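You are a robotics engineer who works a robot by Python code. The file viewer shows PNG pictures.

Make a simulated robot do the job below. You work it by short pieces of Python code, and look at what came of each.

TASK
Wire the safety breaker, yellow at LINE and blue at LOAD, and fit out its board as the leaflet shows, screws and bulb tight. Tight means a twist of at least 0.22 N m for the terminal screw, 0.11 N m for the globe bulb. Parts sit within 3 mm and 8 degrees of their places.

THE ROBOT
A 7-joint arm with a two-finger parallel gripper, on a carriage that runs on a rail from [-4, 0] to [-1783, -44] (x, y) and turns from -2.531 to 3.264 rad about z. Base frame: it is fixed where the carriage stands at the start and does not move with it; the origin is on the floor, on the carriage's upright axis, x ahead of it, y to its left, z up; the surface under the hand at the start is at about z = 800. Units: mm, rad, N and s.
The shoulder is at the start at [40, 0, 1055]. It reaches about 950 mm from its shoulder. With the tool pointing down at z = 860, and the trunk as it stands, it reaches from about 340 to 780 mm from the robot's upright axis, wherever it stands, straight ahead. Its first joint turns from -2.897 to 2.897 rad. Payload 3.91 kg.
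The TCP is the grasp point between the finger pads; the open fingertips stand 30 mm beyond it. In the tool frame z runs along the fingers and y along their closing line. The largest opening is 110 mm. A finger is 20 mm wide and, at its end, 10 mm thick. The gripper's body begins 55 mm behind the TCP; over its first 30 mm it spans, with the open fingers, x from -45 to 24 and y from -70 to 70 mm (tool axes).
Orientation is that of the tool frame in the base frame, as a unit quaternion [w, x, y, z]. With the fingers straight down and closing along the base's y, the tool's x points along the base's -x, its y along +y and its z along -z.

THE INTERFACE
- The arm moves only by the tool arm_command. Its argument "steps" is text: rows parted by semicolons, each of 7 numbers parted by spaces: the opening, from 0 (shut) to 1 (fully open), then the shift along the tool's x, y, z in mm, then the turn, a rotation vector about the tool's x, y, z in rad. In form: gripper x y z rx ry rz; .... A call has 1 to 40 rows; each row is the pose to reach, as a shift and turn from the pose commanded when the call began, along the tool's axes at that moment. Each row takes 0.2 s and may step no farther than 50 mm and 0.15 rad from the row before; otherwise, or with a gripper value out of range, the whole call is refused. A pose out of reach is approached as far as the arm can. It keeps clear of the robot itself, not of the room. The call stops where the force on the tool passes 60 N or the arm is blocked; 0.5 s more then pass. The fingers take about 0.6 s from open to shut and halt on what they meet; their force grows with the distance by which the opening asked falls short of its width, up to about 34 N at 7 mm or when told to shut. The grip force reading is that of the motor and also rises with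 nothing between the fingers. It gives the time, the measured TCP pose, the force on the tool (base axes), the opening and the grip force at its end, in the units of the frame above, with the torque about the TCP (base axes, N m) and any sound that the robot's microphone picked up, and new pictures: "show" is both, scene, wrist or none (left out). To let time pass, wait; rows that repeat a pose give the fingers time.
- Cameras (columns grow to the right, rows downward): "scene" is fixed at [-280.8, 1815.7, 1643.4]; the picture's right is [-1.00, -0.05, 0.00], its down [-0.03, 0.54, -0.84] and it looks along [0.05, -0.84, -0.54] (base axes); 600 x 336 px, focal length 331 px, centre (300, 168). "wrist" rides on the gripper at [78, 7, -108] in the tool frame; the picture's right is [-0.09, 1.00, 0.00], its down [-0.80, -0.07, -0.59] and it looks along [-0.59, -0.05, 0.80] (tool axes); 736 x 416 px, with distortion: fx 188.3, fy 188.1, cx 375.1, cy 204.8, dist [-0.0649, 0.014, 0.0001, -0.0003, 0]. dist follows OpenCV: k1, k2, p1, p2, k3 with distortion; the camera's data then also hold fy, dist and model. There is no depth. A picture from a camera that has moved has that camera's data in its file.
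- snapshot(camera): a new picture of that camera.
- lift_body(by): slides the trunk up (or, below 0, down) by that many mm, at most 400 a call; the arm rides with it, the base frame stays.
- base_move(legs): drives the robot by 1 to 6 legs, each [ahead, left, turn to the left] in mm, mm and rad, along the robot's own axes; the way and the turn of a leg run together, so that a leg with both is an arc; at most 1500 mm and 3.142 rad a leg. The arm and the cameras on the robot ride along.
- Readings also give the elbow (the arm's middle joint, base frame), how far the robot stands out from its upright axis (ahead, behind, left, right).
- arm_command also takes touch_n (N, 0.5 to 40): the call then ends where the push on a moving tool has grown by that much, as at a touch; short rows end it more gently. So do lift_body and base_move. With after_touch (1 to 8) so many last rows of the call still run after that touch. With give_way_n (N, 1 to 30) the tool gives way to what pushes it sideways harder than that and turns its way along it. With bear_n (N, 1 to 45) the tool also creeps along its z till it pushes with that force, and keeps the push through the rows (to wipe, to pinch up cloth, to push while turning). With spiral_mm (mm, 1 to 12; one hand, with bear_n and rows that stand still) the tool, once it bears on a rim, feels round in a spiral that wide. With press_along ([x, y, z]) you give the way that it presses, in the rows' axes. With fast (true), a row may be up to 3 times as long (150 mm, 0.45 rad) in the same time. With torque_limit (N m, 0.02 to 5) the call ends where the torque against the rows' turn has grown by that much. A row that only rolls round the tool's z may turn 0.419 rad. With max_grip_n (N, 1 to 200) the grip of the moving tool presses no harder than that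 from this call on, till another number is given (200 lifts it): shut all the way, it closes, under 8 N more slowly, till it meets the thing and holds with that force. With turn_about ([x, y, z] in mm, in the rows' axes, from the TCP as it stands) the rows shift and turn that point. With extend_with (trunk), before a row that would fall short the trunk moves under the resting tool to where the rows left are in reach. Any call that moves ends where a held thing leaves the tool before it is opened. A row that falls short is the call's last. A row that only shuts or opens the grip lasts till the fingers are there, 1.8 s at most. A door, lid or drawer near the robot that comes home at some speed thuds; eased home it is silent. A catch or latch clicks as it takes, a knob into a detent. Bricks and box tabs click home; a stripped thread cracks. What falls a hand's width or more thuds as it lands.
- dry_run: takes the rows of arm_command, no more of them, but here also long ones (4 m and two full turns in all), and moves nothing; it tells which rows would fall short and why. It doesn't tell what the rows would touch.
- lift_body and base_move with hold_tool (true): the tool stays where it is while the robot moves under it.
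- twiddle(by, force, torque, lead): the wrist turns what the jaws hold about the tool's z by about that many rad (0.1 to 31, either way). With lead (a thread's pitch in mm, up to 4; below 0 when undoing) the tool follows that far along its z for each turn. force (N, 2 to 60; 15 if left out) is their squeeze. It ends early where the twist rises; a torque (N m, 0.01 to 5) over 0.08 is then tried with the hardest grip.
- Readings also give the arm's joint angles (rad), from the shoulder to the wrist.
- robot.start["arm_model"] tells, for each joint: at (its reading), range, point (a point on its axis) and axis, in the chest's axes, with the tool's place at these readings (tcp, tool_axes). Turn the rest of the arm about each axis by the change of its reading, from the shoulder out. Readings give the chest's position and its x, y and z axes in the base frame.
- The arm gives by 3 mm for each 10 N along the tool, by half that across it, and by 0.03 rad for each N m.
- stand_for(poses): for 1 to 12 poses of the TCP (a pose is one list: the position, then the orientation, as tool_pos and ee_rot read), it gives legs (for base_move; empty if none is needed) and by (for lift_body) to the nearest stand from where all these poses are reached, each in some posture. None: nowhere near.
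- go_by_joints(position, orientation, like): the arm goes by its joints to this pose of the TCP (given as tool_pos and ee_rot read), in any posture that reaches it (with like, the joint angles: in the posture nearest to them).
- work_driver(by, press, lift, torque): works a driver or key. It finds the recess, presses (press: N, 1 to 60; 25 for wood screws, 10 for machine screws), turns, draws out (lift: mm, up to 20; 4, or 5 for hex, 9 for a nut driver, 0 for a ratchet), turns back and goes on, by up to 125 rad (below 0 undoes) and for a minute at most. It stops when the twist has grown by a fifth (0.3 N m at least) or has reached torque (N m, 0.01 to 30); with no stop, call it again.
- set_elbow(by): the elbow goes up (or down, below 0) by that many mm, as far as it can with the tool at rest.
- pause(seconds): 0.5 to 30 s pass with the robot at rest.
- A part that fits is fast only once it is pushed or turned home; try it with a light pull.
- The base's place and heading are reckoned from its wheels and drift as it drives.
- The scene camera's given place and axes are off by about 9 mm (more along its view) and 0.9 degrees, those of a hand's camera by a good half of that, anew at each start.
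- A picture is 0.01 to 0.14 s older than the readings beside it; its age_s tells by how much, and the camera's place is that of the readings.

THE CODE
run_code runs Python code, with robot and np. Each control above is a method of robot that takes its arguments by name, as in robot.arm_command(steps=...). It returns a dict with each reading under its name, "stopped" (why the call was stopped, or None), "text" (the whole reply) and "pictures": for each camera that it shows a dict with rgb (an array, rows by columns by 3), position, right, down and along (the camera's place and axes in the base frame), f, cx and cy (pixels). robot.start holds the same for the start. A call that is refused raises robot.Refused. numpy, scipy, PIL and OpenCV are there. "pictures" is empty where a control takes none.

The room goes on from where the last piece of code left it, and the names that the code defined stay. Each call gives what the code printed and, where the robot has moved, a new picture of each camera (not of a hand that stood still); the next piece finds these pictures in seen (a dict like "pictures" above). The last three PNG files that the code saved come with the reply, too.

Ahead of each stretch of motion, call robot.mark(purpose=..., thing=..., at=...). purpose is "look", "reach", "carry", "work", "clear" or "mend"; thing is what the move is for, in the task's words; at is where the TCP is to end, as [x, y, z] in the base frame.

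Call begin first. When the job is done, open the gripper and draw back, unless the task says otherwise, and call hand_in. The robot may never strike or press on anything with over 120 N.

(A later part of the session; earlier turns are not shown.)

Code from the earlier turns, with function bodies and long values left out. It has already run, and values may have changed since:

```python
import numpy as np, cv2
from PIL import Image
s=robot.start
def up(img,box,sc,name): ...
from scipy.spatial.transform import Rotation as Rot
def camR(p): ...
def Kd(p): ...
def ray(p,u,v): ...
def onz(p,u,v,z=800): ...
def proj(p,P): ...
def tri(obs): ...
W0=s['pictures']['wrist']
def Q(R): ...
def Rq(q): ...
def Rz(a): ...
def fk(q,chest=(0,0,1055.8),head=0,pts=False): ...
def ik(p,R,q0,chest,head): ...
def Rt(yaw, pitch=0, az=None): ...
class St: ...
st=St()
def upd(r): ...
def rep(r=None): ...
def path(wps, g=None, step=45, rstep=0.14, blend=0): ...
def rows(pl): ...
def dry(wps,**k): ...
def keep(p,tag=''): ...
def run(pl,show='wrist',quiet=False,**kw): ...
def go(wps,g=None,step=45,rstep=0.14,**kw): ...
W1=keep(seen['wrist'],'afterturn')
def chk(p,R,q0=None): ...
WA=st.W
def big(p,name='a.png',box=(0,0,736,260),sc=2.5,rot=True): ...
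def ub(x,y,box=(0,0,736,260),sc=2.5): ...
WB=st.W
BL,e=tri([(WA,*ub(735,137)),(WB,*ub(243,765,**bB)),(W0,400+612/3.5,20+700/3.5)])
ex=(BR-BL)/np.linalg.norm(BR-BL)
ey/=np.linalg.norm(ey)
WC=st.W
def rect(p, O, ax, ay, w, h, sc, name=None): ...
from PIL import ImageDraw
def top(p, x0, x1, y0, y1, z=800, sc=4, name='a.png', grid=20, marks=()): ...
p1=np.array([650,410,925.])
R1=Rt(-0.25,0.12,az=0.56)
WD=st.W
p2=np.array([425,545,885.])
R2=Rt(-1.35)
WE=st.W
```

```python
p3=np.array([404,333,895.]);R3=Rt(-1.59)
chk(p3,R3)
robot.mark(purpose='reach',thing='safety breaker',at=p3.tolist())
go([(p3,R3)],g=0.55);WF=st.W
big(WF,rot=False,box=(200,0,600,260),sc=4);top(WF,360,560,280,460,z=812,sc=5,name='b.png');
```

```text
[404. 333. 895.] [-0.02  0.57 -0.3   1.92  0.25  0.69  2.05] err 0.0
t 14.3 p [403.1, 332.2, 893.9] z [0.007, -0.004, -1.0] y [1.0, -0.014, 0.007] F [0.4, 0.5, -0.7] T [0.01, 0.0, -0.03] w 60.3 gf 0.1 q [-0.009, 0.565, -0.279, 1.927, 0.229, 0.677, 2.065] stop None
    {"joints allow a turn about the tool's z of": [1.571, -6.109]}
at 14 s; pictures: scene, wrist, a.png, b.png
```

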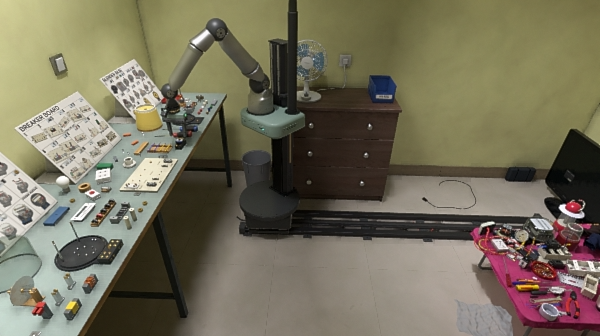

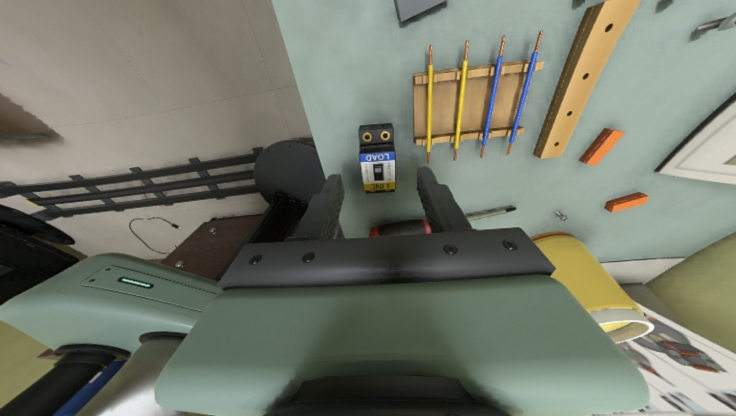

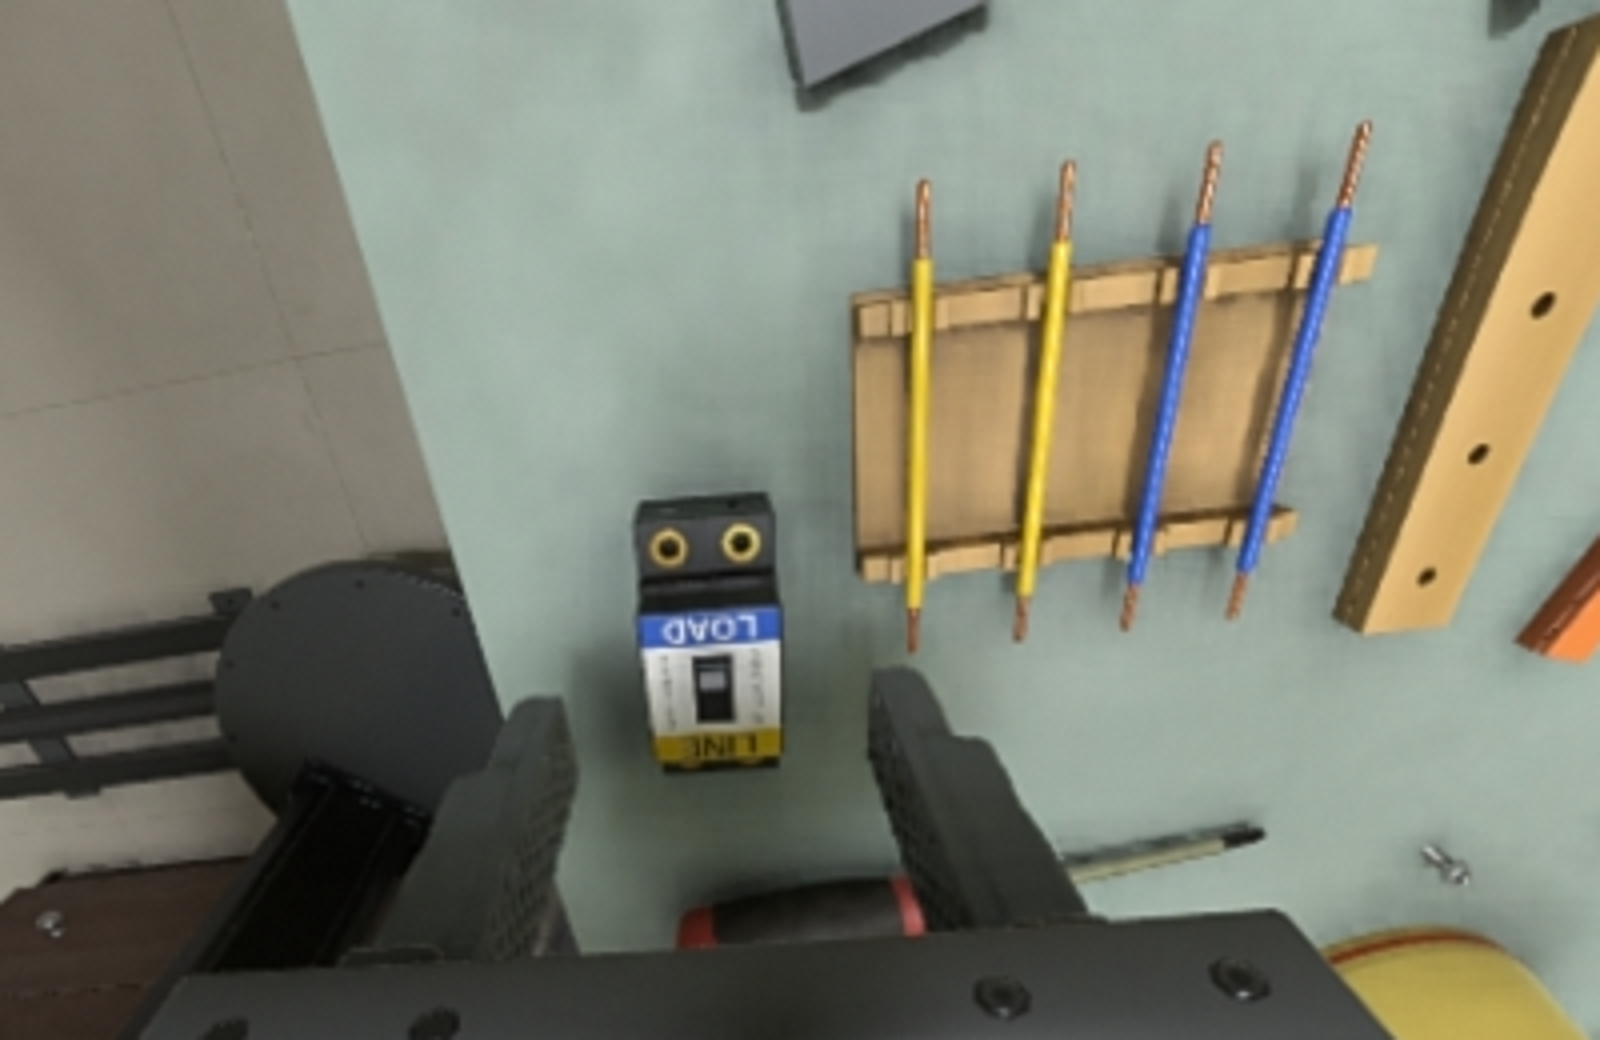

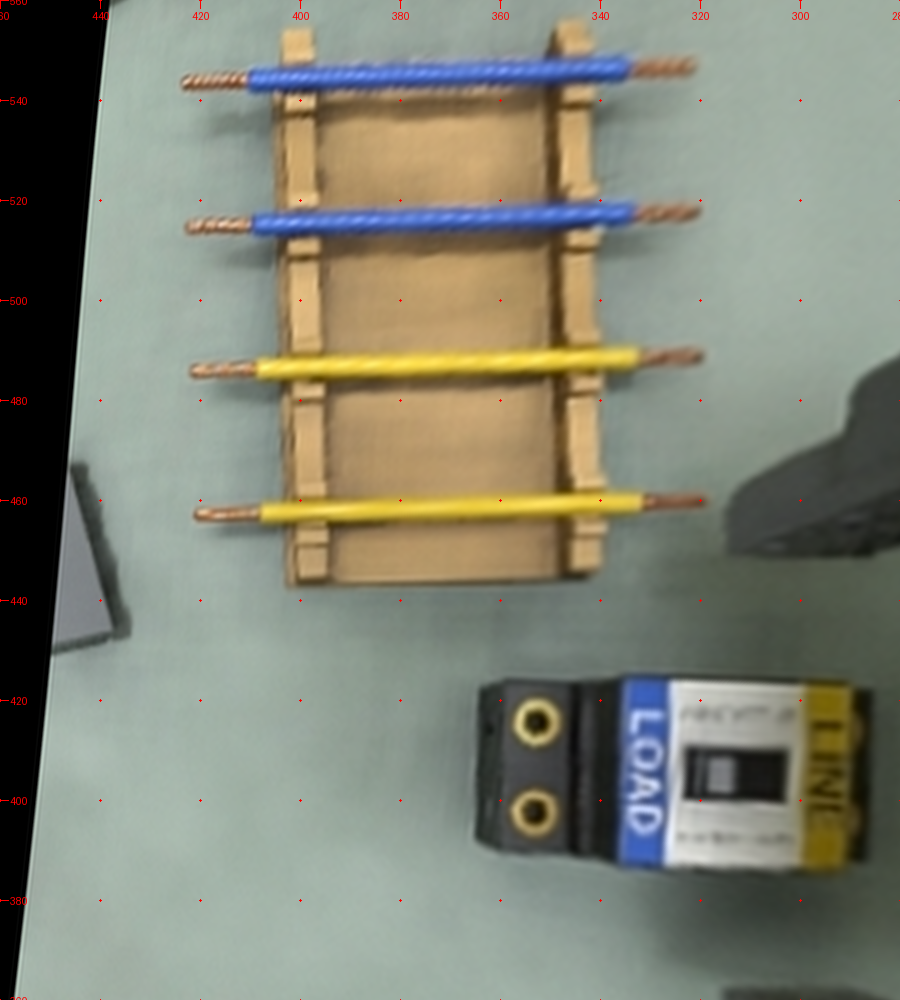

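```python
W0=dict(W0);W0['tp']=np.array(s['tool_pos']);W0['tR']=Rq(s['ee_rot']);W0['tag']='start'
V=dict(W0=W0,W1=W1,WA=WA,WB=WB,WC=WC,WD=WD,WE=WE,WF=WF)
for n,p in V.items():
    print(n,p['tR'].T@(p['position']-p['tp']),np.round(camR(p)@p['tR'],4).tolist(),p['age_s'])
sn=robot.snapshot(camera='wrist');print(sn.keys());p=sn['pictures']['wrist'];print(p['position'],WF['position'],np.abs(p['rgb'].astype(int)-WF['rgb']).mean())
def sheet(items,name='a.png',half=12,sc=8,cols=8):
    # items: (label,pic,P): raw crops round the predicted point
    n=len(items);w=int(2*half*sc);I=Image.new('RGB',(w*min(cols,n),w*((n+cols-1)//cols)))
    for i,(l,p,P) in enumerate(items):
        t=top(p,P[0]-half,P[0]+half,P[1]-half,P[1]+half,z=P[2],sc=sc,name=None,grid=0,marks=[P]);ImageDraw.Draw(t).text((2,2),l,fill='red')
        I.paste(t,((i%cols)*w,(i//cols)*w))
    I.save(name)
MASK=np.zeros((416,736),np.uint8)
cv2.fillPoly(MASK,[np.array([(140,416),(150,370),(212,280),(228,238),(295,172),(320,172),(312,232),(450,225),(442,160),(470,160),(530,220),(560,270),(660,380),(660,416)])],1)
def vis(p,P,m=6):
    c=(np.array(P)-p['position'])@camR(p).T
    if c[2]<=20 or np.hypot(c[0],c[1])/c[2]>2.2: return False
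    u,v=proj(p,P)
    return m<u<736-m and m<v<416-m and not MASK[int(v),int(u)]
FE={'h1':(591,420,814),'h2':(592,390,814),'h3':(593,359,814),'h4':(594,329,814),'c_nr':(368,470,812),'c_fr':(528,473,812),'c_fl':(521,735,812),'tLAMP':(443,513,812),'tSOCK':(440,602,812),'tLOAD':(376,531,812),'tLIGHT':(438,670,812),'tFUSE':(437,712,812)}
sheet([(k+' '+n,p,P) for k,P in FE.items() for n,p in V.items() if vis(p,P)],half=14,sc=7,cols=9)
```

```text
W0 [  77.29    6.2  -107.45] [[-0.0884, 0.9961, 0.0016], [-0.8022, -0.0702, -0.593], [-0.5905, -0.0536, 0.8052]] 0.022
W1 [  76.61    7.74 -108.6 ] [[-0.0894, 0.996, -0.001], [-0.8004, -0.0724, -0.595], [-0.5927, -0.0524, 0.8037]] 0.027
WA [  78.17    7.17 -108.64] [[-0.0897, 0.996, 0.0004], [-0.7998, -0.0718, -0.596], [-0.5935, -0.0537, 0.803]] 0.013
WB [  76.78    6.91 -108.75] [[-0.0877, 0.9962, -0.0004], [-0.8001, -0.0706, -0.5958], [-0.5936, -0.052, 0.8031]] 0.046
WC [  76.45    6.38 -107.7 ] [[-0.0873, 0.9962, -0.0002], [-0.801, -0.0703, -0.5946], [-0.5923, -0.0517, 0.804]] 0.045
WD [  78.7     6.42 -107.84] [[-0.086, 0.9963, 0.0028], [-0.8012, -0.0675, -0.5946], [-0.5922, -0.0534, 0.804]] 0.024
WE [  76.55    7.46 -109.56] [[-0.087, 0.9962, 0.0002], [-0.8025, -0.07, -0.5925], [-0.5902, -0.0516, 0.8055]] 0.023
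WF [  75.74    7.19 -108.57] [[-0.0861, 0.9963, 0.0031], [-0.8025, -0.0676, -0.5928], [-0.5905, -0.0534, 0.8054]] 0.022
dict_keys(['stopped', 'text', 'taken', 'pictures'])
[ 410.6  408.3 1002.2] [ 410.6  408.3 1002.2] 5.916773359113712
at 14 s; pictures: a.png
```

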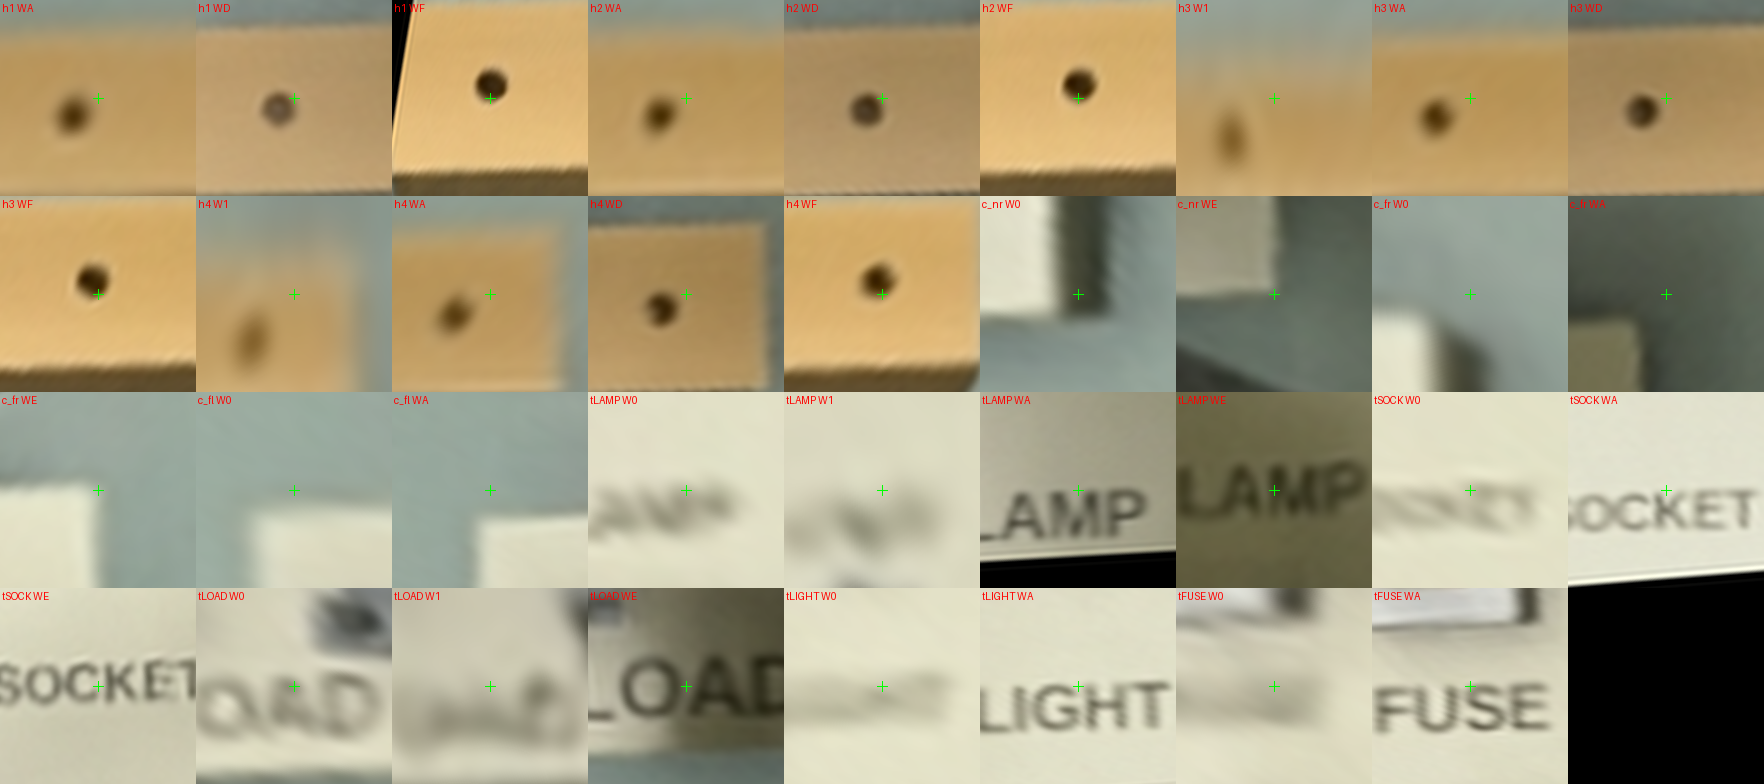

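```python
Ms=[camR(p)@p['tR'] for p in V.values()]
CR0=Rot.from_matrix(Ms).mean().as_matrix()  # rows: cam axes in tool frame
CT0=np.mean([p['tR'].T@(p['position']-p['tp']) for p in V.values()],0);print(CT0)
HE=np.zeros(6)
def prep(p):
    if 'mp' in p: return p
    p['pos0']=np.array(p['position'],float);p['R0']=camR(p).copy()
    Rt2=p['R0'].T@CR0
    p['mR']=Rot.from_matrix([Rt2,p['tR']]).mean().as_matrix()
    p['mp']=(p['tp']+p['pos0']-p['mR']@CT0)/2;p['d']=np.zeros(6);return p
def setcam(p,he=None,d=None):
    he=HE if he is None else he;d=p['d'] if d is None else d
    R=Rot.from_rotvec(d[3:]).as_matrix()@p['mR'];t=p['mp']+d[:3]
    p['position']=t+R@(CT0+he[:3]);C=(R@Rot.from_rotvec(he[3:]).as_matrix()@CR0.T).T
    p['right'],p['down'],p['along']=C;p['eR']=R;p['ep']=t
for p in V.values(): prep(p);setcam(p)
def gpatch(p,P,ax,ay,half,sc):
    im=rect(p,np.array(P)-half*np.array(ax)-half*np.array(ay),ax,ay,2*half,2*half,sc)
    return np.log(im.astype(np.float32).mean(2)+12)
def pres(p,P,ax,ay):
    J=np.array([proj(p,P+ax)-proj(p,P),proj(p,P+ay)-proj(p,P)]);return np.linalg.svd(J)[1][-1]
def match(ref,p,P,ax,ay,half=10,srch=7,sc=3):
    P=np.array(P,float);ax=np.array(ax,float);ay=np.array(ay,float)
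    a=gpatch(ref,P,ax,ay,half+srch,sc);b=gpatch(p,P,ax,ay,half+srch,sc)
    ra,rb=pres(ref,P,ax,ay),pres(p,P,ax,ay);sg=np.sqrt(max(0.05,(0.7/rb)**2-(0.7/ra)**2))*sc
    a=cv2.GaussianBlur(a,(0,0),sg)
    a=a-cv2.GaussianBlur(a,(0,0),5*sc);b=b-cv2.GaussianBlur(b,(0,0),5*sc);k=int(srch*sc)
    m=cv2.matchTemplate(b,a[k:-k,k:-k],cv2.TM_CCOEFF_NORMED);j,i=np.unravel_index(m.argmax(),m.shape)
    if not(0<i<m.shape[1]-1 and 0<j<m.shape[0]-1): return None,0
    g=np.array([m[j,i+1]-m[j,i-1],m[j+1,i]-m[j-1,i]])/2
    hxy=(m[j+1,i+1]+m[j-1,i-1]-m[j+1,i-1]-m[j-1,i+1])/4
    H=np.array([[m[j,i+1]+m[j,i-1]-2*m[j,i],hxy],[hxy,m[j+1,i]+m[j-1,i]-2*m[j,i]]]);ev=np.linalg.eigvalsh(-H)
    if ev[0]<ev[1]*0.12: return None,0
    d=-np.linalg.solve(H,g)
    return proj(p,P+ax*(i+d[0]-k)/sc+ay*(j+d[1]-k)/sc),m[j,i]
AXT=(np.array([0,-1,0.]),np.array([-1,0,0.]))
def visall(p,P,ax,ay,h): return all(vis(p,P+a*h*ax+b*h*ay,1) for a in(-1,1) for b in(-1,1))
TR_={}
def track(name,P,ax,ay,half=10,srch=7,thr=0.75,views=None,minres=0.3):
    P=np.array(P,float)
    vs=[n for n in (views or V) if visall(V[n],P,ax,ay,half*0.8) and pres(V[n],P,ax,ay)>minres]
    if len(vs)<2: return
    ref=max(vs,key=lambda n:pres(V[n],P,ax,ay));obs={ref:proj(V[ref],P)}
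    for n in vs:
        if n!=ref:
            uv,c=match(V[ref],V[n],P,ax,ay,half,srch)
            if uv is not None and c>thr: obs[n]=uv
    if len(obs)>1: TR_[name]=dict(P=P,obs=obs,ax=ax,ay=ay,half=half)
for k,P in FE.items(): track(k,P,*AXT,half=8 if k[0] in 'hc' else 14)
for i,a in enumerate(np.arange(15,410,28)):
    for j,b in enumerate(np.arange(15,290,28)): track('L%d_%d'%(i,j),BL+ex*a+ey*b,ex,-ey,half=14,srch=9,thr=0.8,minres=0.4)
for i,x in enumerate([458,487,516,545]):
    track('wa%d'%i,(x,409,814),*AXT,half=6);track('wb%d'%i,(x+2,333,814),*AXT,half=6)
print(len(TR_));from collections import Counter;print(Counter(n for t in TR_.values() for n in t['obs']))
print({k:list(t['obs']) for k,t in TR_.items() if k[0]!='L'})
up(WF['rgb'],(310,155,450,245),12,'a.png');up(WD['rgb'],(270,155,500,245),8,'b.png')
```

```text
[  77.04    6.93 -108.39]
69
Counter({'WB': 54, 'WD': 38, 'WC': 20, 'WE': 16, 'WA': 14, 'WF': 6, 'W0': 3})
{'h1': ['WF', 'WA', 'WD'], 'h2': ['WD', 'WA', 'WF'], 'h3': ['WD', 'WA', 'WF'], 'h4': ['WD', 'WA', 'WF'], 'c_fr': ['WA', 'W0'], 'c_fl': ['WA', 'W0'], 'wb0': ['WF', 'WA'], 'wb1': ['WF', 'W0'], 'wa3': ['WD', 'WA']}
at 14 s; pictures: a.png, b.png
```

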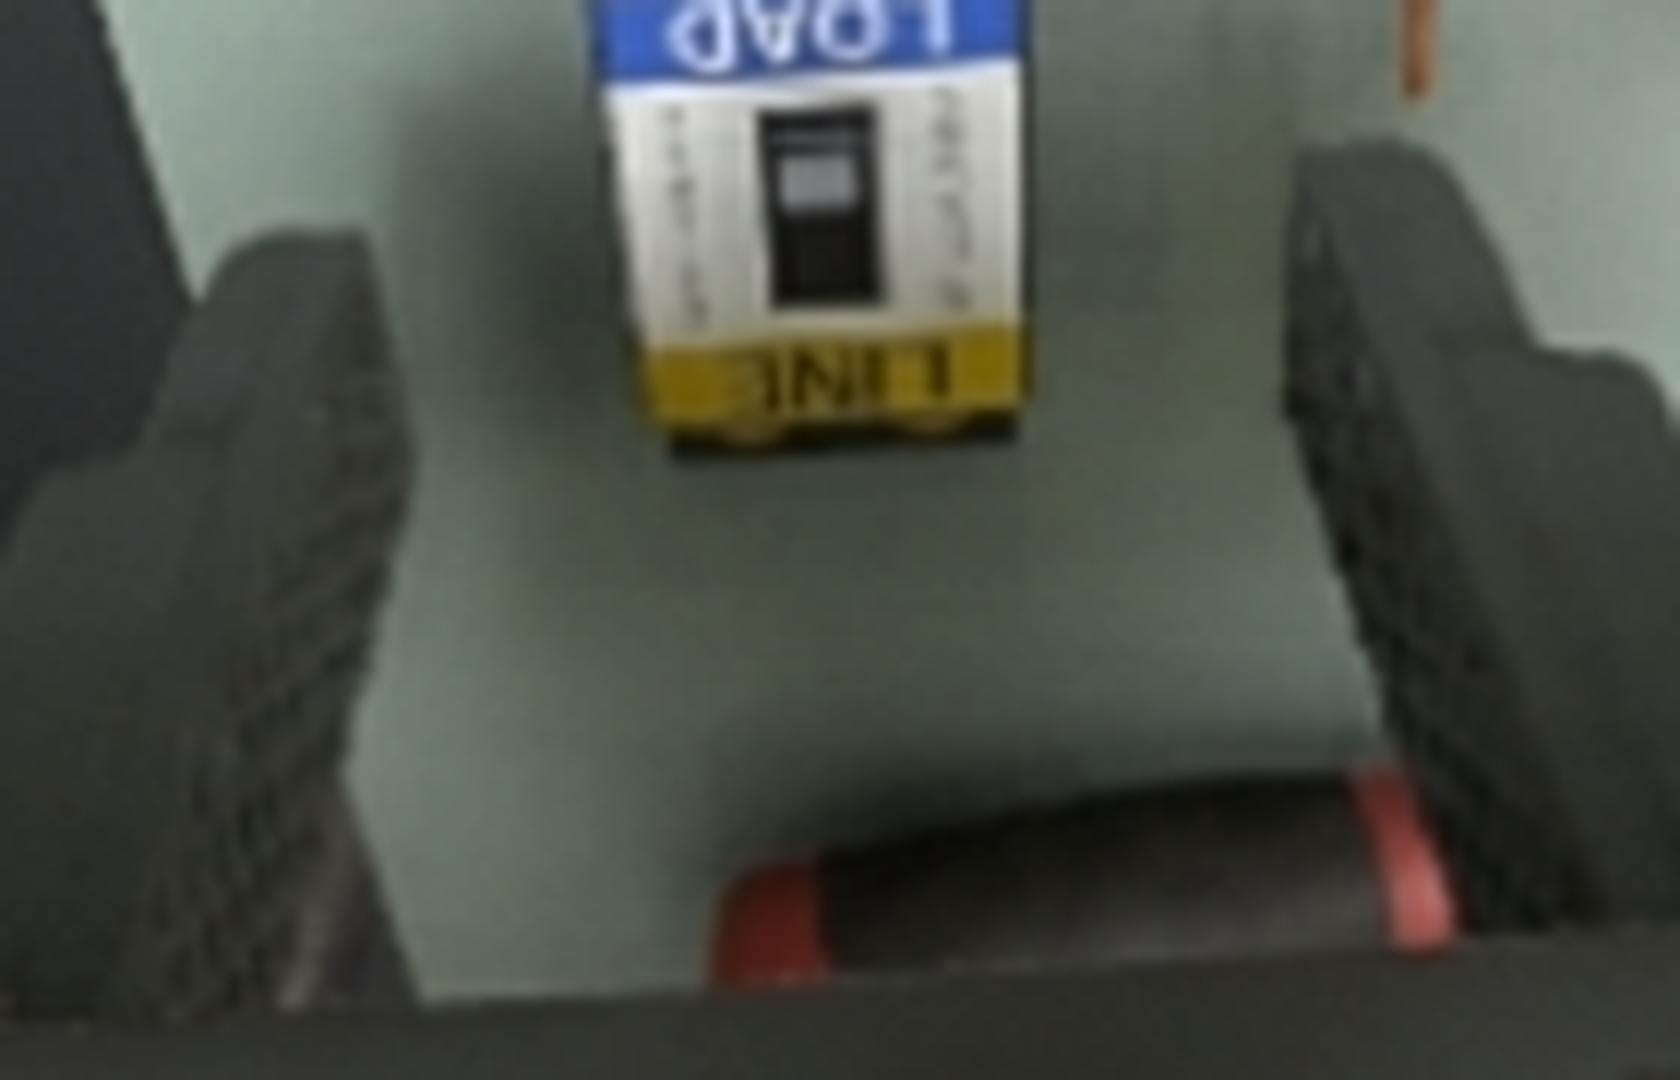

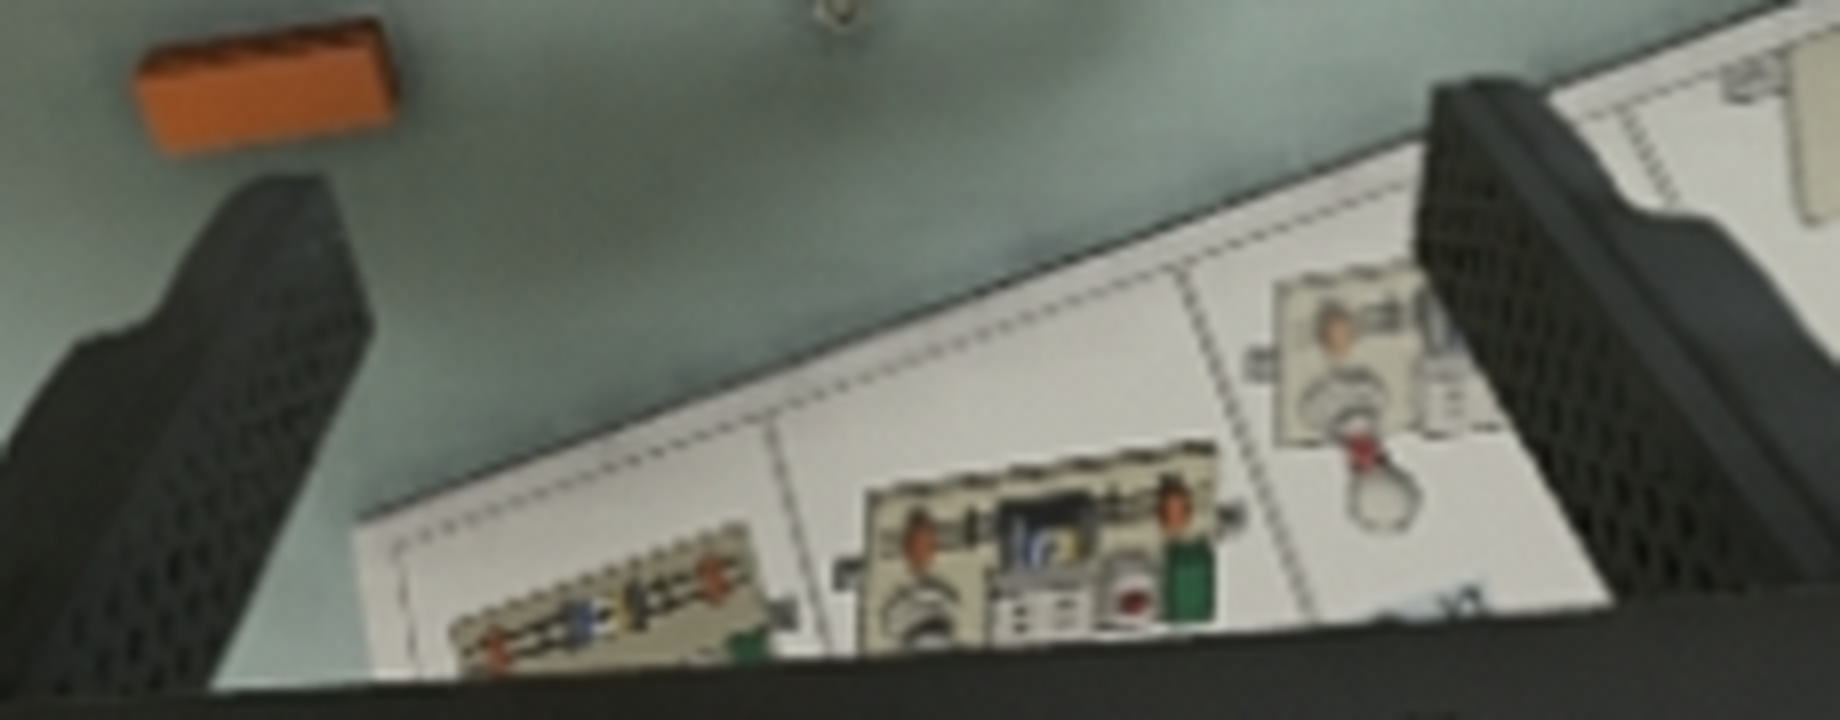

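```python
from scipy.sparse import lil_matrix
FING=[]
for (x,y),sx,sy in [((368,230),1,-1),((418,455),-1,-1),((1298,152),1,1),((1286,405),-1,1)]: FING.append((60.3,sx,sy,np.array([310+x/12-.5,155+y/12-.5])))
for (x,y),sx,sy in [((328,175),1,-1),((374,325),-1,-1),((1433,88),1,1),((1416,262),-1,1)]: FING.append((110,sx,sy,np.array([270+x/8-.5,155+y/8-.5])))
def toolcam(he=None):
    p=dict(WF);p['mR']=np.eye(3);p['mp']=np.zeros(3);setcam(p,he,np.zeros(6));return p
def BA(verbose=True,sp=0.5,sr=0.0012):
    global HE,FP
    vn=list(V);tn=list(TR_);nv=len(vn)
    per={n:[(i,t['obs'][n]) for i,t in enumerate(TR_.values()) if n in t['obs']] for n in vn}
    idx={n:np.array([i for i,_ in per[n]],int) for n in vn};uvs={n:np.array([u for _,u in per[n]]).reshape(-1,2) for n in vn}
    wt=np.array([TR_[k].get('w',0.6 if k[0]=='L' else 1.) for k in tn])
    SC=np.array([1,1,1,.005,.005,.005]);P0=np.array([TR_[k]['P'] for k in tn])
    def f(x):
        he=x[:6]*SC;fp=x[6:9];o=[he/np.array([4,4,4,.01,.01,.01]),fp/np.array([2,.5,.7])]
        tc=toolcam(he);o.append(np.concatenate([(proj(tc,[sx*(9+fp[0]),sy*(w/2+fp[1]),30+fp[2]])-uv)/0.4 for w,sx,sy,uv in FING]))
        X=x[9+6*nv:].reshape(-1,3)
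        for k,n in enumerate(vn):
            d=x[9+6*k:15+6*k]*SC;p=V[n];setcam(p,he,d)
            pre=n=='W0'
            o.append(d/np.array([sp*(4 if pre else 1)]*2+[sp]+[sr]*2+[sr*(5 if pre else 1)]))
            if len(idx[n]):
                e=(proj(p,X[idx[n]])-uvs[n])/0.3*wt[idx[n]][:,None];nr=np.linalg.norm(e,axis=1,keepdims=True)+1e-9
                o.append((e*np.sqrt(np.log1p(nr**2/4)*4)/nr).ravel())
        o.append(((X-P0)/30).ravel())
        return np.concatenate(o)
    x0=np.r_[HE/SC,0,0,0,np.concatenate([V[n]['d']/SC for n in vn]),P0.ravel()]
    m=len(f(x0));Sp=lil_matrix((m,len(x0)),dtype=int);r=9+2*len(FING);Sp[:r,:9]=1
    for k,n in enumerate(vn):
        Sp[r:r+6,9+6*k:15+6*k]=1;r+=6
        for i in idx[n]:
            Sp[r:r+2,:6]=1;Sp[r:r+2,9+6*k:15+6*k]=1;Sp[r:r+2,9+6*nv+3*i:12+6*nv+3*i]=1;r+=2
    for i in range(3*len(tn)): Sp[r+i,9+6*nv+i]=1
    from scipy.optimize._numdiff import approx_derivative,group_columns
    Sp=Sp.tocsr();gr=group_columns(Sp);x=x0.copy();lam=1e-3;c=f(x)@f(x)
    for it in range(40):
        J=approx_derivative(f,x,method='2-point',abs_step=1e-4,sparsity=(Sp,gr));H=(J.T@J).toarray();g=J.T@f(x)
        while lam<1e6:
            dx=-np.linalg.solve(H+lam*np.eye(len(x)),g);e=f(x+dx)
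            if e@e<c: break
            lam*=5
        if e@e>=c: break
        x=x+dx;dc=c-e@e;c=e@e;lam/=5
        if dc<1e-2: break
    e=f(x);HE=x[:6]*SC;FP=x[6:9];sd=np.sqrt(np.diag(np.linalg.inv(H)))
    for k,n in enumerate(vn): V[n]['d']=x[9+6*k:15+6*k]*SC;setcam(V[n])
    for i,k in enumerate(tn): TR_[k]['P']=x[9+6*nv:].reshape(-1,3)[i]
    print('HE',HE[:3],HE[3:]*1000,'sd',sd[:3],sd[3:6]*5,'FP',FP,'fing',e[9:9+2*len(FING)]*.4)
    if verbose:
        for n in vn:
            if len(idx[n]): print(n,V[n]['d'][:3],V[n]['d'][3:]*1000,len(idx[n]),'med err',np.median([np.linalg.norm(proj(V[n],TR_[tn[i]]['P'])-u) for i,u in per[n]]).round(2))
BA()
for k,t in TR_.items():
    if k[0]!='L': print(k,t['P'])
```

```text
HE [-1.64 -2.33  0.92] [6.7  7.58 3.47] sd [0.39 0.3  0.61] [1.57 2.12 1.19] FP [ 0.47  0.85 -0.36] fing [-0.13  0.04  0.02  0.96 -0.28  0.42 -0.11 -0.16 -0.12 -0.13  0.31  0.35  0.32 -0.2  -0.51 -1.23]
W0 [-1.12 -0.07 -0.  ] [ 0.09  0.11 -3.49] 3 med err 0.15
WA [-0.35  0.23  0.13] [0.29 0.05 0.14] 14 med err 0.1
WB [ 0.08 -0.61 -0.34] [-0.43  0.02 -0.47] 54 med err 0.06
WC [-0.2   0.59  0.22] [0.29 0.04 0.29] 20 med err 0.06
WD [ 0.08  0.2  -0.22] [ 0.26  0.11 -0.49] 38 med err 0.05
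WE [0.06 0.01 0.07] [ 0.06 -0.17 -0.02] 16 med err 0.05
WF [ 0.42 -0.35  0.16] [-0.29 -0.21 -0.17] 6 med err 0.12
h1 [587.55 418.86 812.42]
h2 [591.09 386.62 812.41]
h3 [591.96 355.58 812.44]
h4 [592.83 325.55 812.59]
c_fr [528.55 468.83 809.97]
c_fl [523.15 732.83 807.91]
wb0 [456.2  333.14 814.67]
wb1 [492.   326.07 796.72]
wa3 [544.52 406.26 815.98]
at 14 s; pictures: none, as the robot has not moved
```

```python
for k in ['wb0','wb1','wa3']: TR_.pop(k,None)
FE={'c_nr':(369,466,810),'c_fr':(529,469,810),'c_fl':(523,733,810),'tLAMP':(443,511,810),'tSOCK':(441,600,810),'tLOAD':(377,529,810),'tLIGHT':(438,669,810),'tFUSE':(437,712,810)}
for k,P in FE.items(): track(k,P,*AXT,half=7 if k[0] in 'hc' else 12,srch=4,thr=0.6,minres=0.25)
BA(False)
for k,t in TR_.items():
    if k[0]!='L': print(k,t['P'],list(t['obs']))
it=[]
for k,P in {'brLOAD':(405,358,824),'brTop':(405,333,836),'sock':(645,636,828),'pinA':(400,598,813),'spin':(482,600,813),'lpin':(484,511,815)}.items():
    it+=[(k+' '+n,p,P) for n,p in V.items() if vis(p,P)]
sheet(it,half=26,sc=6,cols=6)
```

```text
HE [-1.82 -2.56  1.01] [5.53 7.91 2.81] sd [0.4  0.31 0.61] [1.61 2.13 1.22] FP [ 0.45  0.78 -0.46] fing [-0.1   0.02  0.04  0.94 -0.29  0.41 -0.13 -0.17 -0.16 -0.14  0.25  0.34  0.34 -0.21 -0.5  -1.25]
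h1 [587.81 418.85 811.87] ['WF', 'WA', 'WD']
h2 [591.41 386.51 811.8 ] ['WD', 'WA', 'WF']
h3 [592.33 355.37 811.77] ['WD', 'WA', 'WF']
h4 [593.25 325.24 811.87] ['WD', 'WA', 'WF']
c_fr [527.99 469.62 811.9 ] ['WA', 'W0']
c_fl [521.27 730.16 813.17] ['WA', 'W0']
c_nr [369.83 466.56 810.62] ['WE', 'W0']
tLAMP [443.18 512.04 811.85] ['WE', 'W0']
tSOCK [441.04 600.04 812.37] ['WE', 'W0']
at 14 s; pictures: a.png
```

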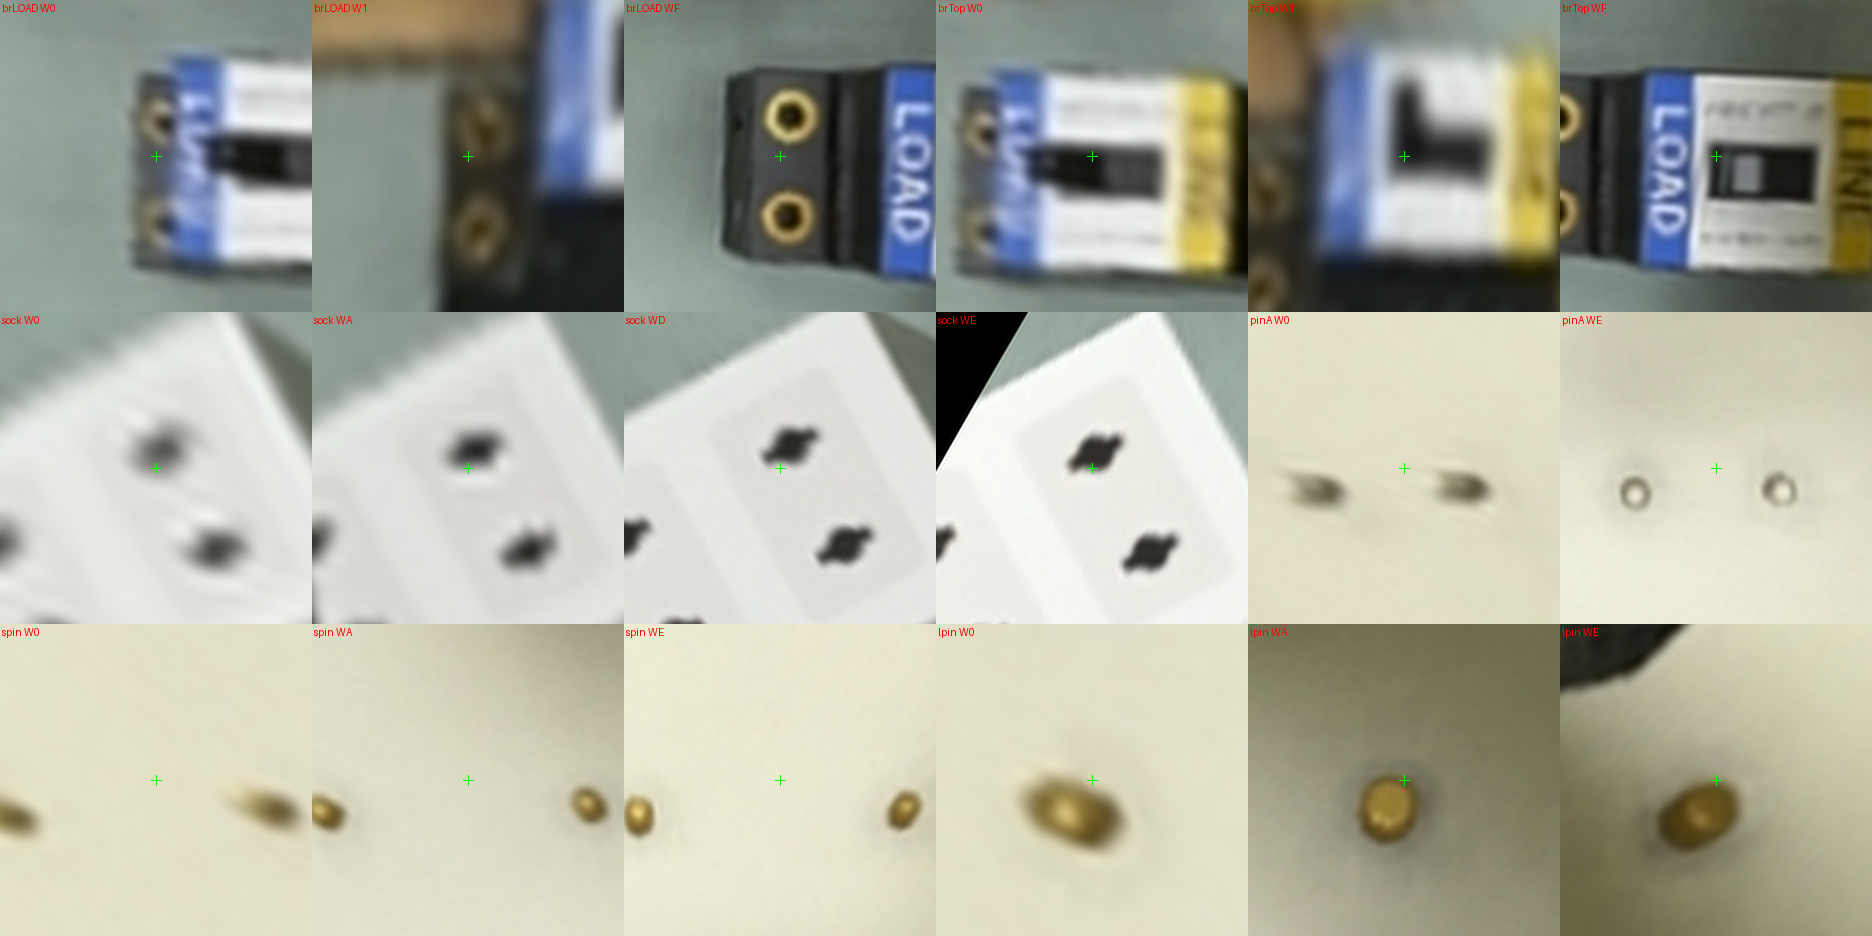

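```python
def pick(items,x,y,half,sc,cols):
    w=int(2*half*sc);i=int(y//w)*cols+int(x//w);l,p,P=items[i]
    X=np.array([P[0]+half-(y%w)/sc,P[1]+half-(x%w)/sc,P[2]]);return l.split()[-1],proj(p,X),X
def addman(items,d,half,sc,cols,w=1.):
    for k,pts in d.items():
        o=[pick(items,x,y,half,sc,cols) for x,y in pts]
        t=TR_.setdefault(k,dict(P=o[0][2],obs={},w=w));t['obs'].update({n:uv for n,uv,_ in o})
addman(it,{'b_r1':[(790,116),(484,130)],'b_r2':[(787,217),(479,230)],'b_w1':[(1047,73),(1695,73),(1372,47)],'b_w2':[(1043,267),(1692,266),(1366,250)],'b_w3':[(1178,77),(1833,77),(1512,52)],'b_w4':[(1175,271),(1830,271),(1506,255)],
 's1':[(160,451),(474,450),(790,445),(1096,453)],'s2':[(216,549),(528,550),(845,545),(1150,552)],'pinL':[(1319,492),(1635,493)],'pinR':[(1464,488),(1779,490)],'spinR':[(272,810),(589,805),(904,810)],'lpin':[(1073,813),(1388,809),(1700,815)]},26,6,6)
BA()
def showT(pre=''):
    for k,t in TR_.items():
        if k[0]!='L' and k.startswith(pre): print(k,t['P'],{n:round(float(np.linalg.norm(proj(V[n],t['P'])-u)),2) for n,u in t['obs'].items()})
showT()
```

```text
HE [-1.8  -2.52  0.86] [5.59 8.33 3.04] sd [0.34 0.24 0.56] [1.28 1.54 0.96] FP [ 0.46  0.82 -0.45] fing [-0.13  0.03  0.01  0.95 -0.29  0.41 -0.13 -0.17 -0.16 -0.13  0.26  0.36  0.3  -0.22 -0.53 -1.26]
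W0 [-0.24 -0.03  0.15] [ 0.42  0.01 -1.17] 15 med err 0.1
W1 [-0.02 -0.02 -0.02] [0.01 0.14 0.05] 6 med err 0.31
WA [-0.54  0.11  0.15] [ 0.3  -0.12  0.5 ] 16 med err 0.15
WB [ 0.14 -0.51 -0.26] [-0.41 -0.03 -0.39] 54 med err 0.05
WC [-0.29  0.68  0.24] [0.55 0.08 0.29] 20 med err 0.06
WD [-0.01  0.16 -0.11] [ 0.17  0.32 -0.18] 39 med err 0.05
WE [ 0.93 -0.09 -0.29] [-0.    0.23 -0.33] 25 med err 0.03
WF [-0.2  -0.33  0.15] [-0.27 -0.13 -0.47] 10 med err 0.1
h1 [587.49 418.88 812.16] {'WF': 0.07, 'WA': 0.2, 'WD': 0.07}
h2 [591.09 386.56 812.08] {'WD': 0.04, 'WA': 0.02, 'WF': 0.03}
h3 [592.01 355.43 812.04] {'WD': 0.07, 'WA': 0.04, 'WF': 0.08}
h4 [592.93 325.31 812.12] {'WD': 0.06, 'WA': 0.08, 'WF': 0.11}
c_fr [528.29 469.29 811.11] {'WA': 0.03, 'W0': 0.06}
c_fl [522.03 732.02 811.23] {'WA': 0.06, 'W0': 0.1}
c_nr [370.15 466.22 809.97] {'WE': 0.12, 'W0': 0.13}
tLAMP [443.68 511.82 811.22] {'WE': 0.05, 'W0': 0.09}
tSOCK [441.58 600.08 811.69] {'WE': 0.02, 'W0': 0.04}
b_r1 [411.57 355.45 820.99] {'WF': 0.1, 'W1': 0.27}
b_r2 [394.46 356.13 821.49] {'WF': 0.07, 'W1': 0.17}
b_w1 [418.5  338.14 839.84] {'W0': 0.2, 'WF': 0.12, 'W1': 0.39}
b_w2 [386.78 338.66 839.43] {'W0': 0.13, 'WF': 0.22, 'W1': 0.51}
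b_w3 [417.74 315.94 840.45] {'W0': 0.03, 'WF': 0.1, 'W1': 0.18}
b_w4 [385.98 316.4  839.91] {'W0': 0.18, 'WF': 0.23, 'W1': 0.36}
s1 [648.92 635.41 827.2 ] {'W0': 0.15, 'WA': 0.07, 'WD': 0.09, 'WE': 0.02}
s2 [632.34 626.39 827.15] {'W0': 0.05, 'WA': 0.13, 'WD': 0.08, 'WE': 0.09}
pinL [396.28 611.61 812.78] {'W0': 0.01, 'WE': 0.01}
pinR [396.82 587.55 812.58] {'W0': 0.1, 'WE': 0.06}
spinR [477.34 579.59 813.47] {'W0': 0.13, 'WA': 0.2, 'WE': 0.12}
lpin [478.9  513.6  814.69] {'W0': 0.03, 'WA': 0.15, 'WE': 0.2}
at 14 s; pictures: none, as the robot has not moved
```

```python
BY=0.0236
_keep0=keep
def keep(p,tag=''):
    p=_keep0(p,tag);prep(p);setcam(p);return p
def offs(p=None):
    p=p or st.W
    st.op=st.cp-p['ep'];st.oR=st.cR@p['eR'].T
    print('est',p['ep'],'offset',st.op,Rot.from_matrix(st.oR).as_rotvec()*1000)
def C(p,R,*a): return (np.array(p,float)+st.op,st.oR@R,*a)
offs(WF)
Rg=Rt(-np.pi/2-0.028)
robot.mark(purpose='reach',thing='safety breaker',at=[402.3,327.3,842])
go([C((402.3,327.3,875),Rg,0.45),C((402.3,327.3,842),Rg,0.45,20),C((402.3,327.3,842),Rg,0.0)])
WG=st.W;big(WG,rot=False,box=(280,60,480,250),sc=6)
```

```text
est [403.   331.27 894.11] offset [1.   1.73 0.89] [ 3.57  6.14 -5.37]
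t 16.3 p [401.9, 326.9, 841.9] z [-0.003, -0.003, -1.0] y [1.0, -0.025, -0.003] F [0.3, 0.0, -0.2] T [-0.02, 0.02, -0.04] w 32.5 gf 34.2 q [0.026, 0.665, -0.246, 1.941, 0.281, 0.574, 2.028] stop None
    {"joints allow a turn about the tool's z of": [1.571, -6.109]}
at 16 s; pictures: scene, wrist, a.png
```

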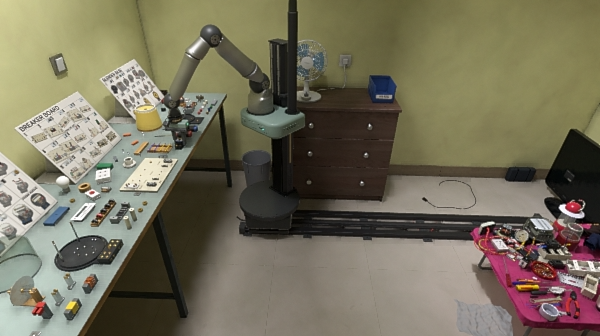

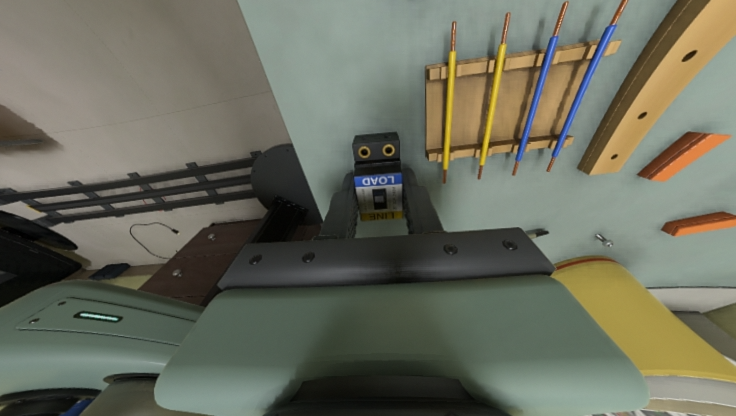

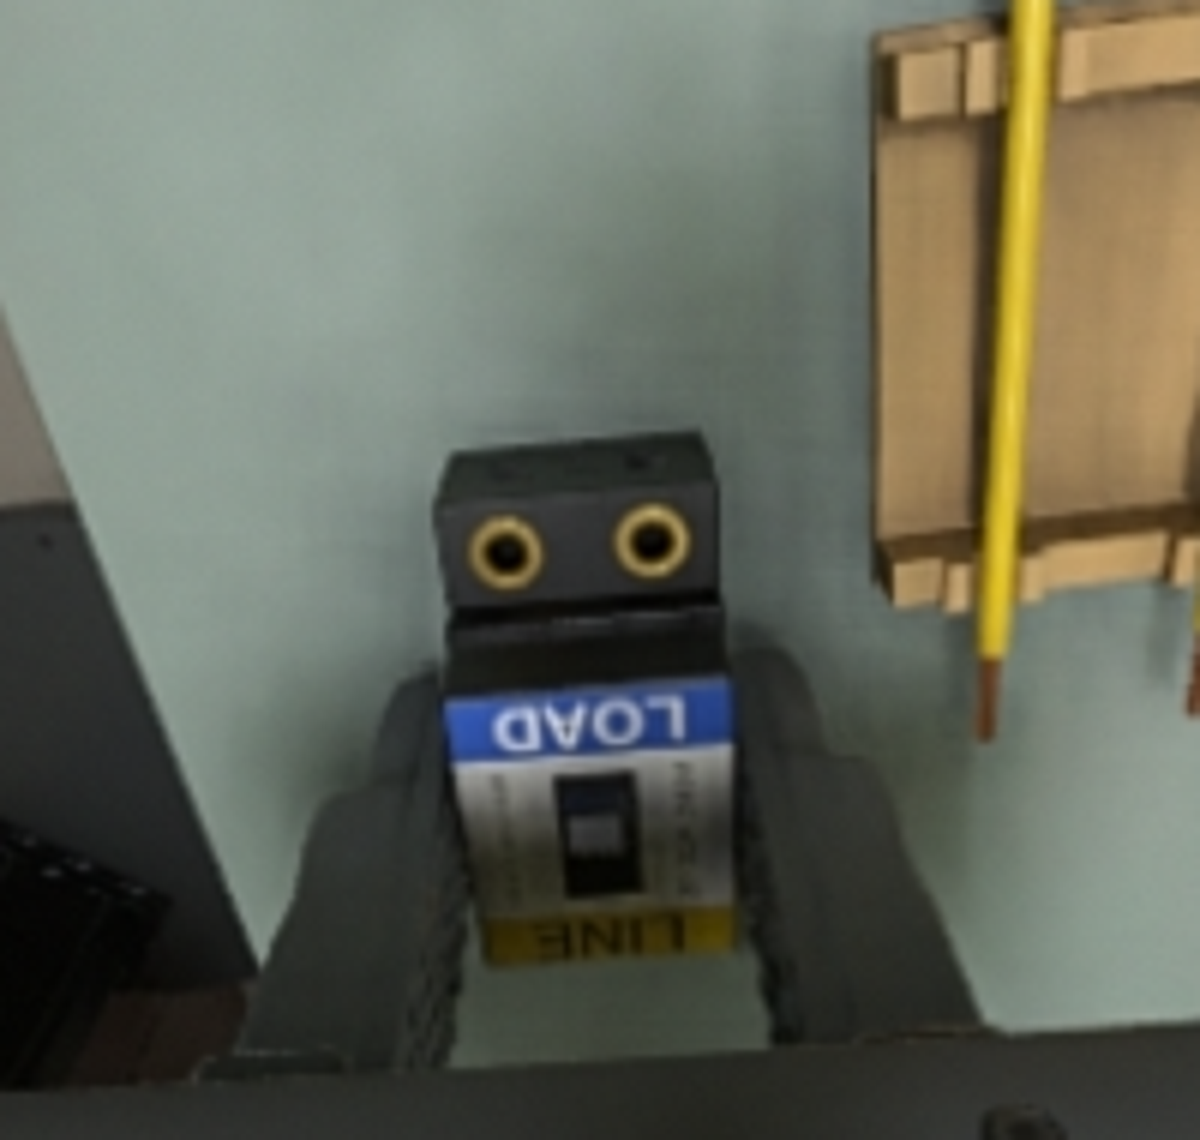

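```python
def avg(p,n=6):
    ims=[robot.snapshot(camera='wrist')['pictures']['wrist']['rgb'].astype(np.float32) for _ in range(n)]
    p['rgb']=np.clip(np.mean(ims,0)+.5,0,255).astype(np.uint8);return p
def gam(I,g=0.55): return Image.fromarray((255*(np.asarray(I)/255.)**g).astype(np.uint8))
avg(WG);V['WG']=WG
for k in['h1','h2','h3','h4']:
    t=TR_[k]
    if vis(WG,t['P']):
        uv,c=match(V['WD'],WG,t['P'],*AXT,half=8,srch=4);print(k,c,uv-proj(WG,t['P']));t['obs']['WG']=uv
it=[('a '+n,V[n],(402.3,350,821.5)) for n in['WF','WG']]+[('b '+n,V[n],(402.3,327.3,840)) for n in['WF','WG']]+[('c '+n,V[n],(402.3,350,800)) for n in['WF','WG']]
sheet(it,half=25,sc=10,cols=3);gam(Image.open('a.png')).save('a.png')
it2=[('w '+n,V[n],(500,370,815)) for n in['WF','WG','WA','WD']]
sheet(it2,'b.png',half=60,sc=6,cols=2)
gam(rect(WG,(385,363,826),(1,-0.028,0),(0,0,-1),40,30,20)).save('c.png')
```

```text
h2 0.9504643 [ 2.12 -3.05]
h3 0.9604448 [ 1.25 -2.14]
h4 0.9753494 [ 0.74 -1.62]
at 16 s; pictures: a.png, b.png, c.png
```

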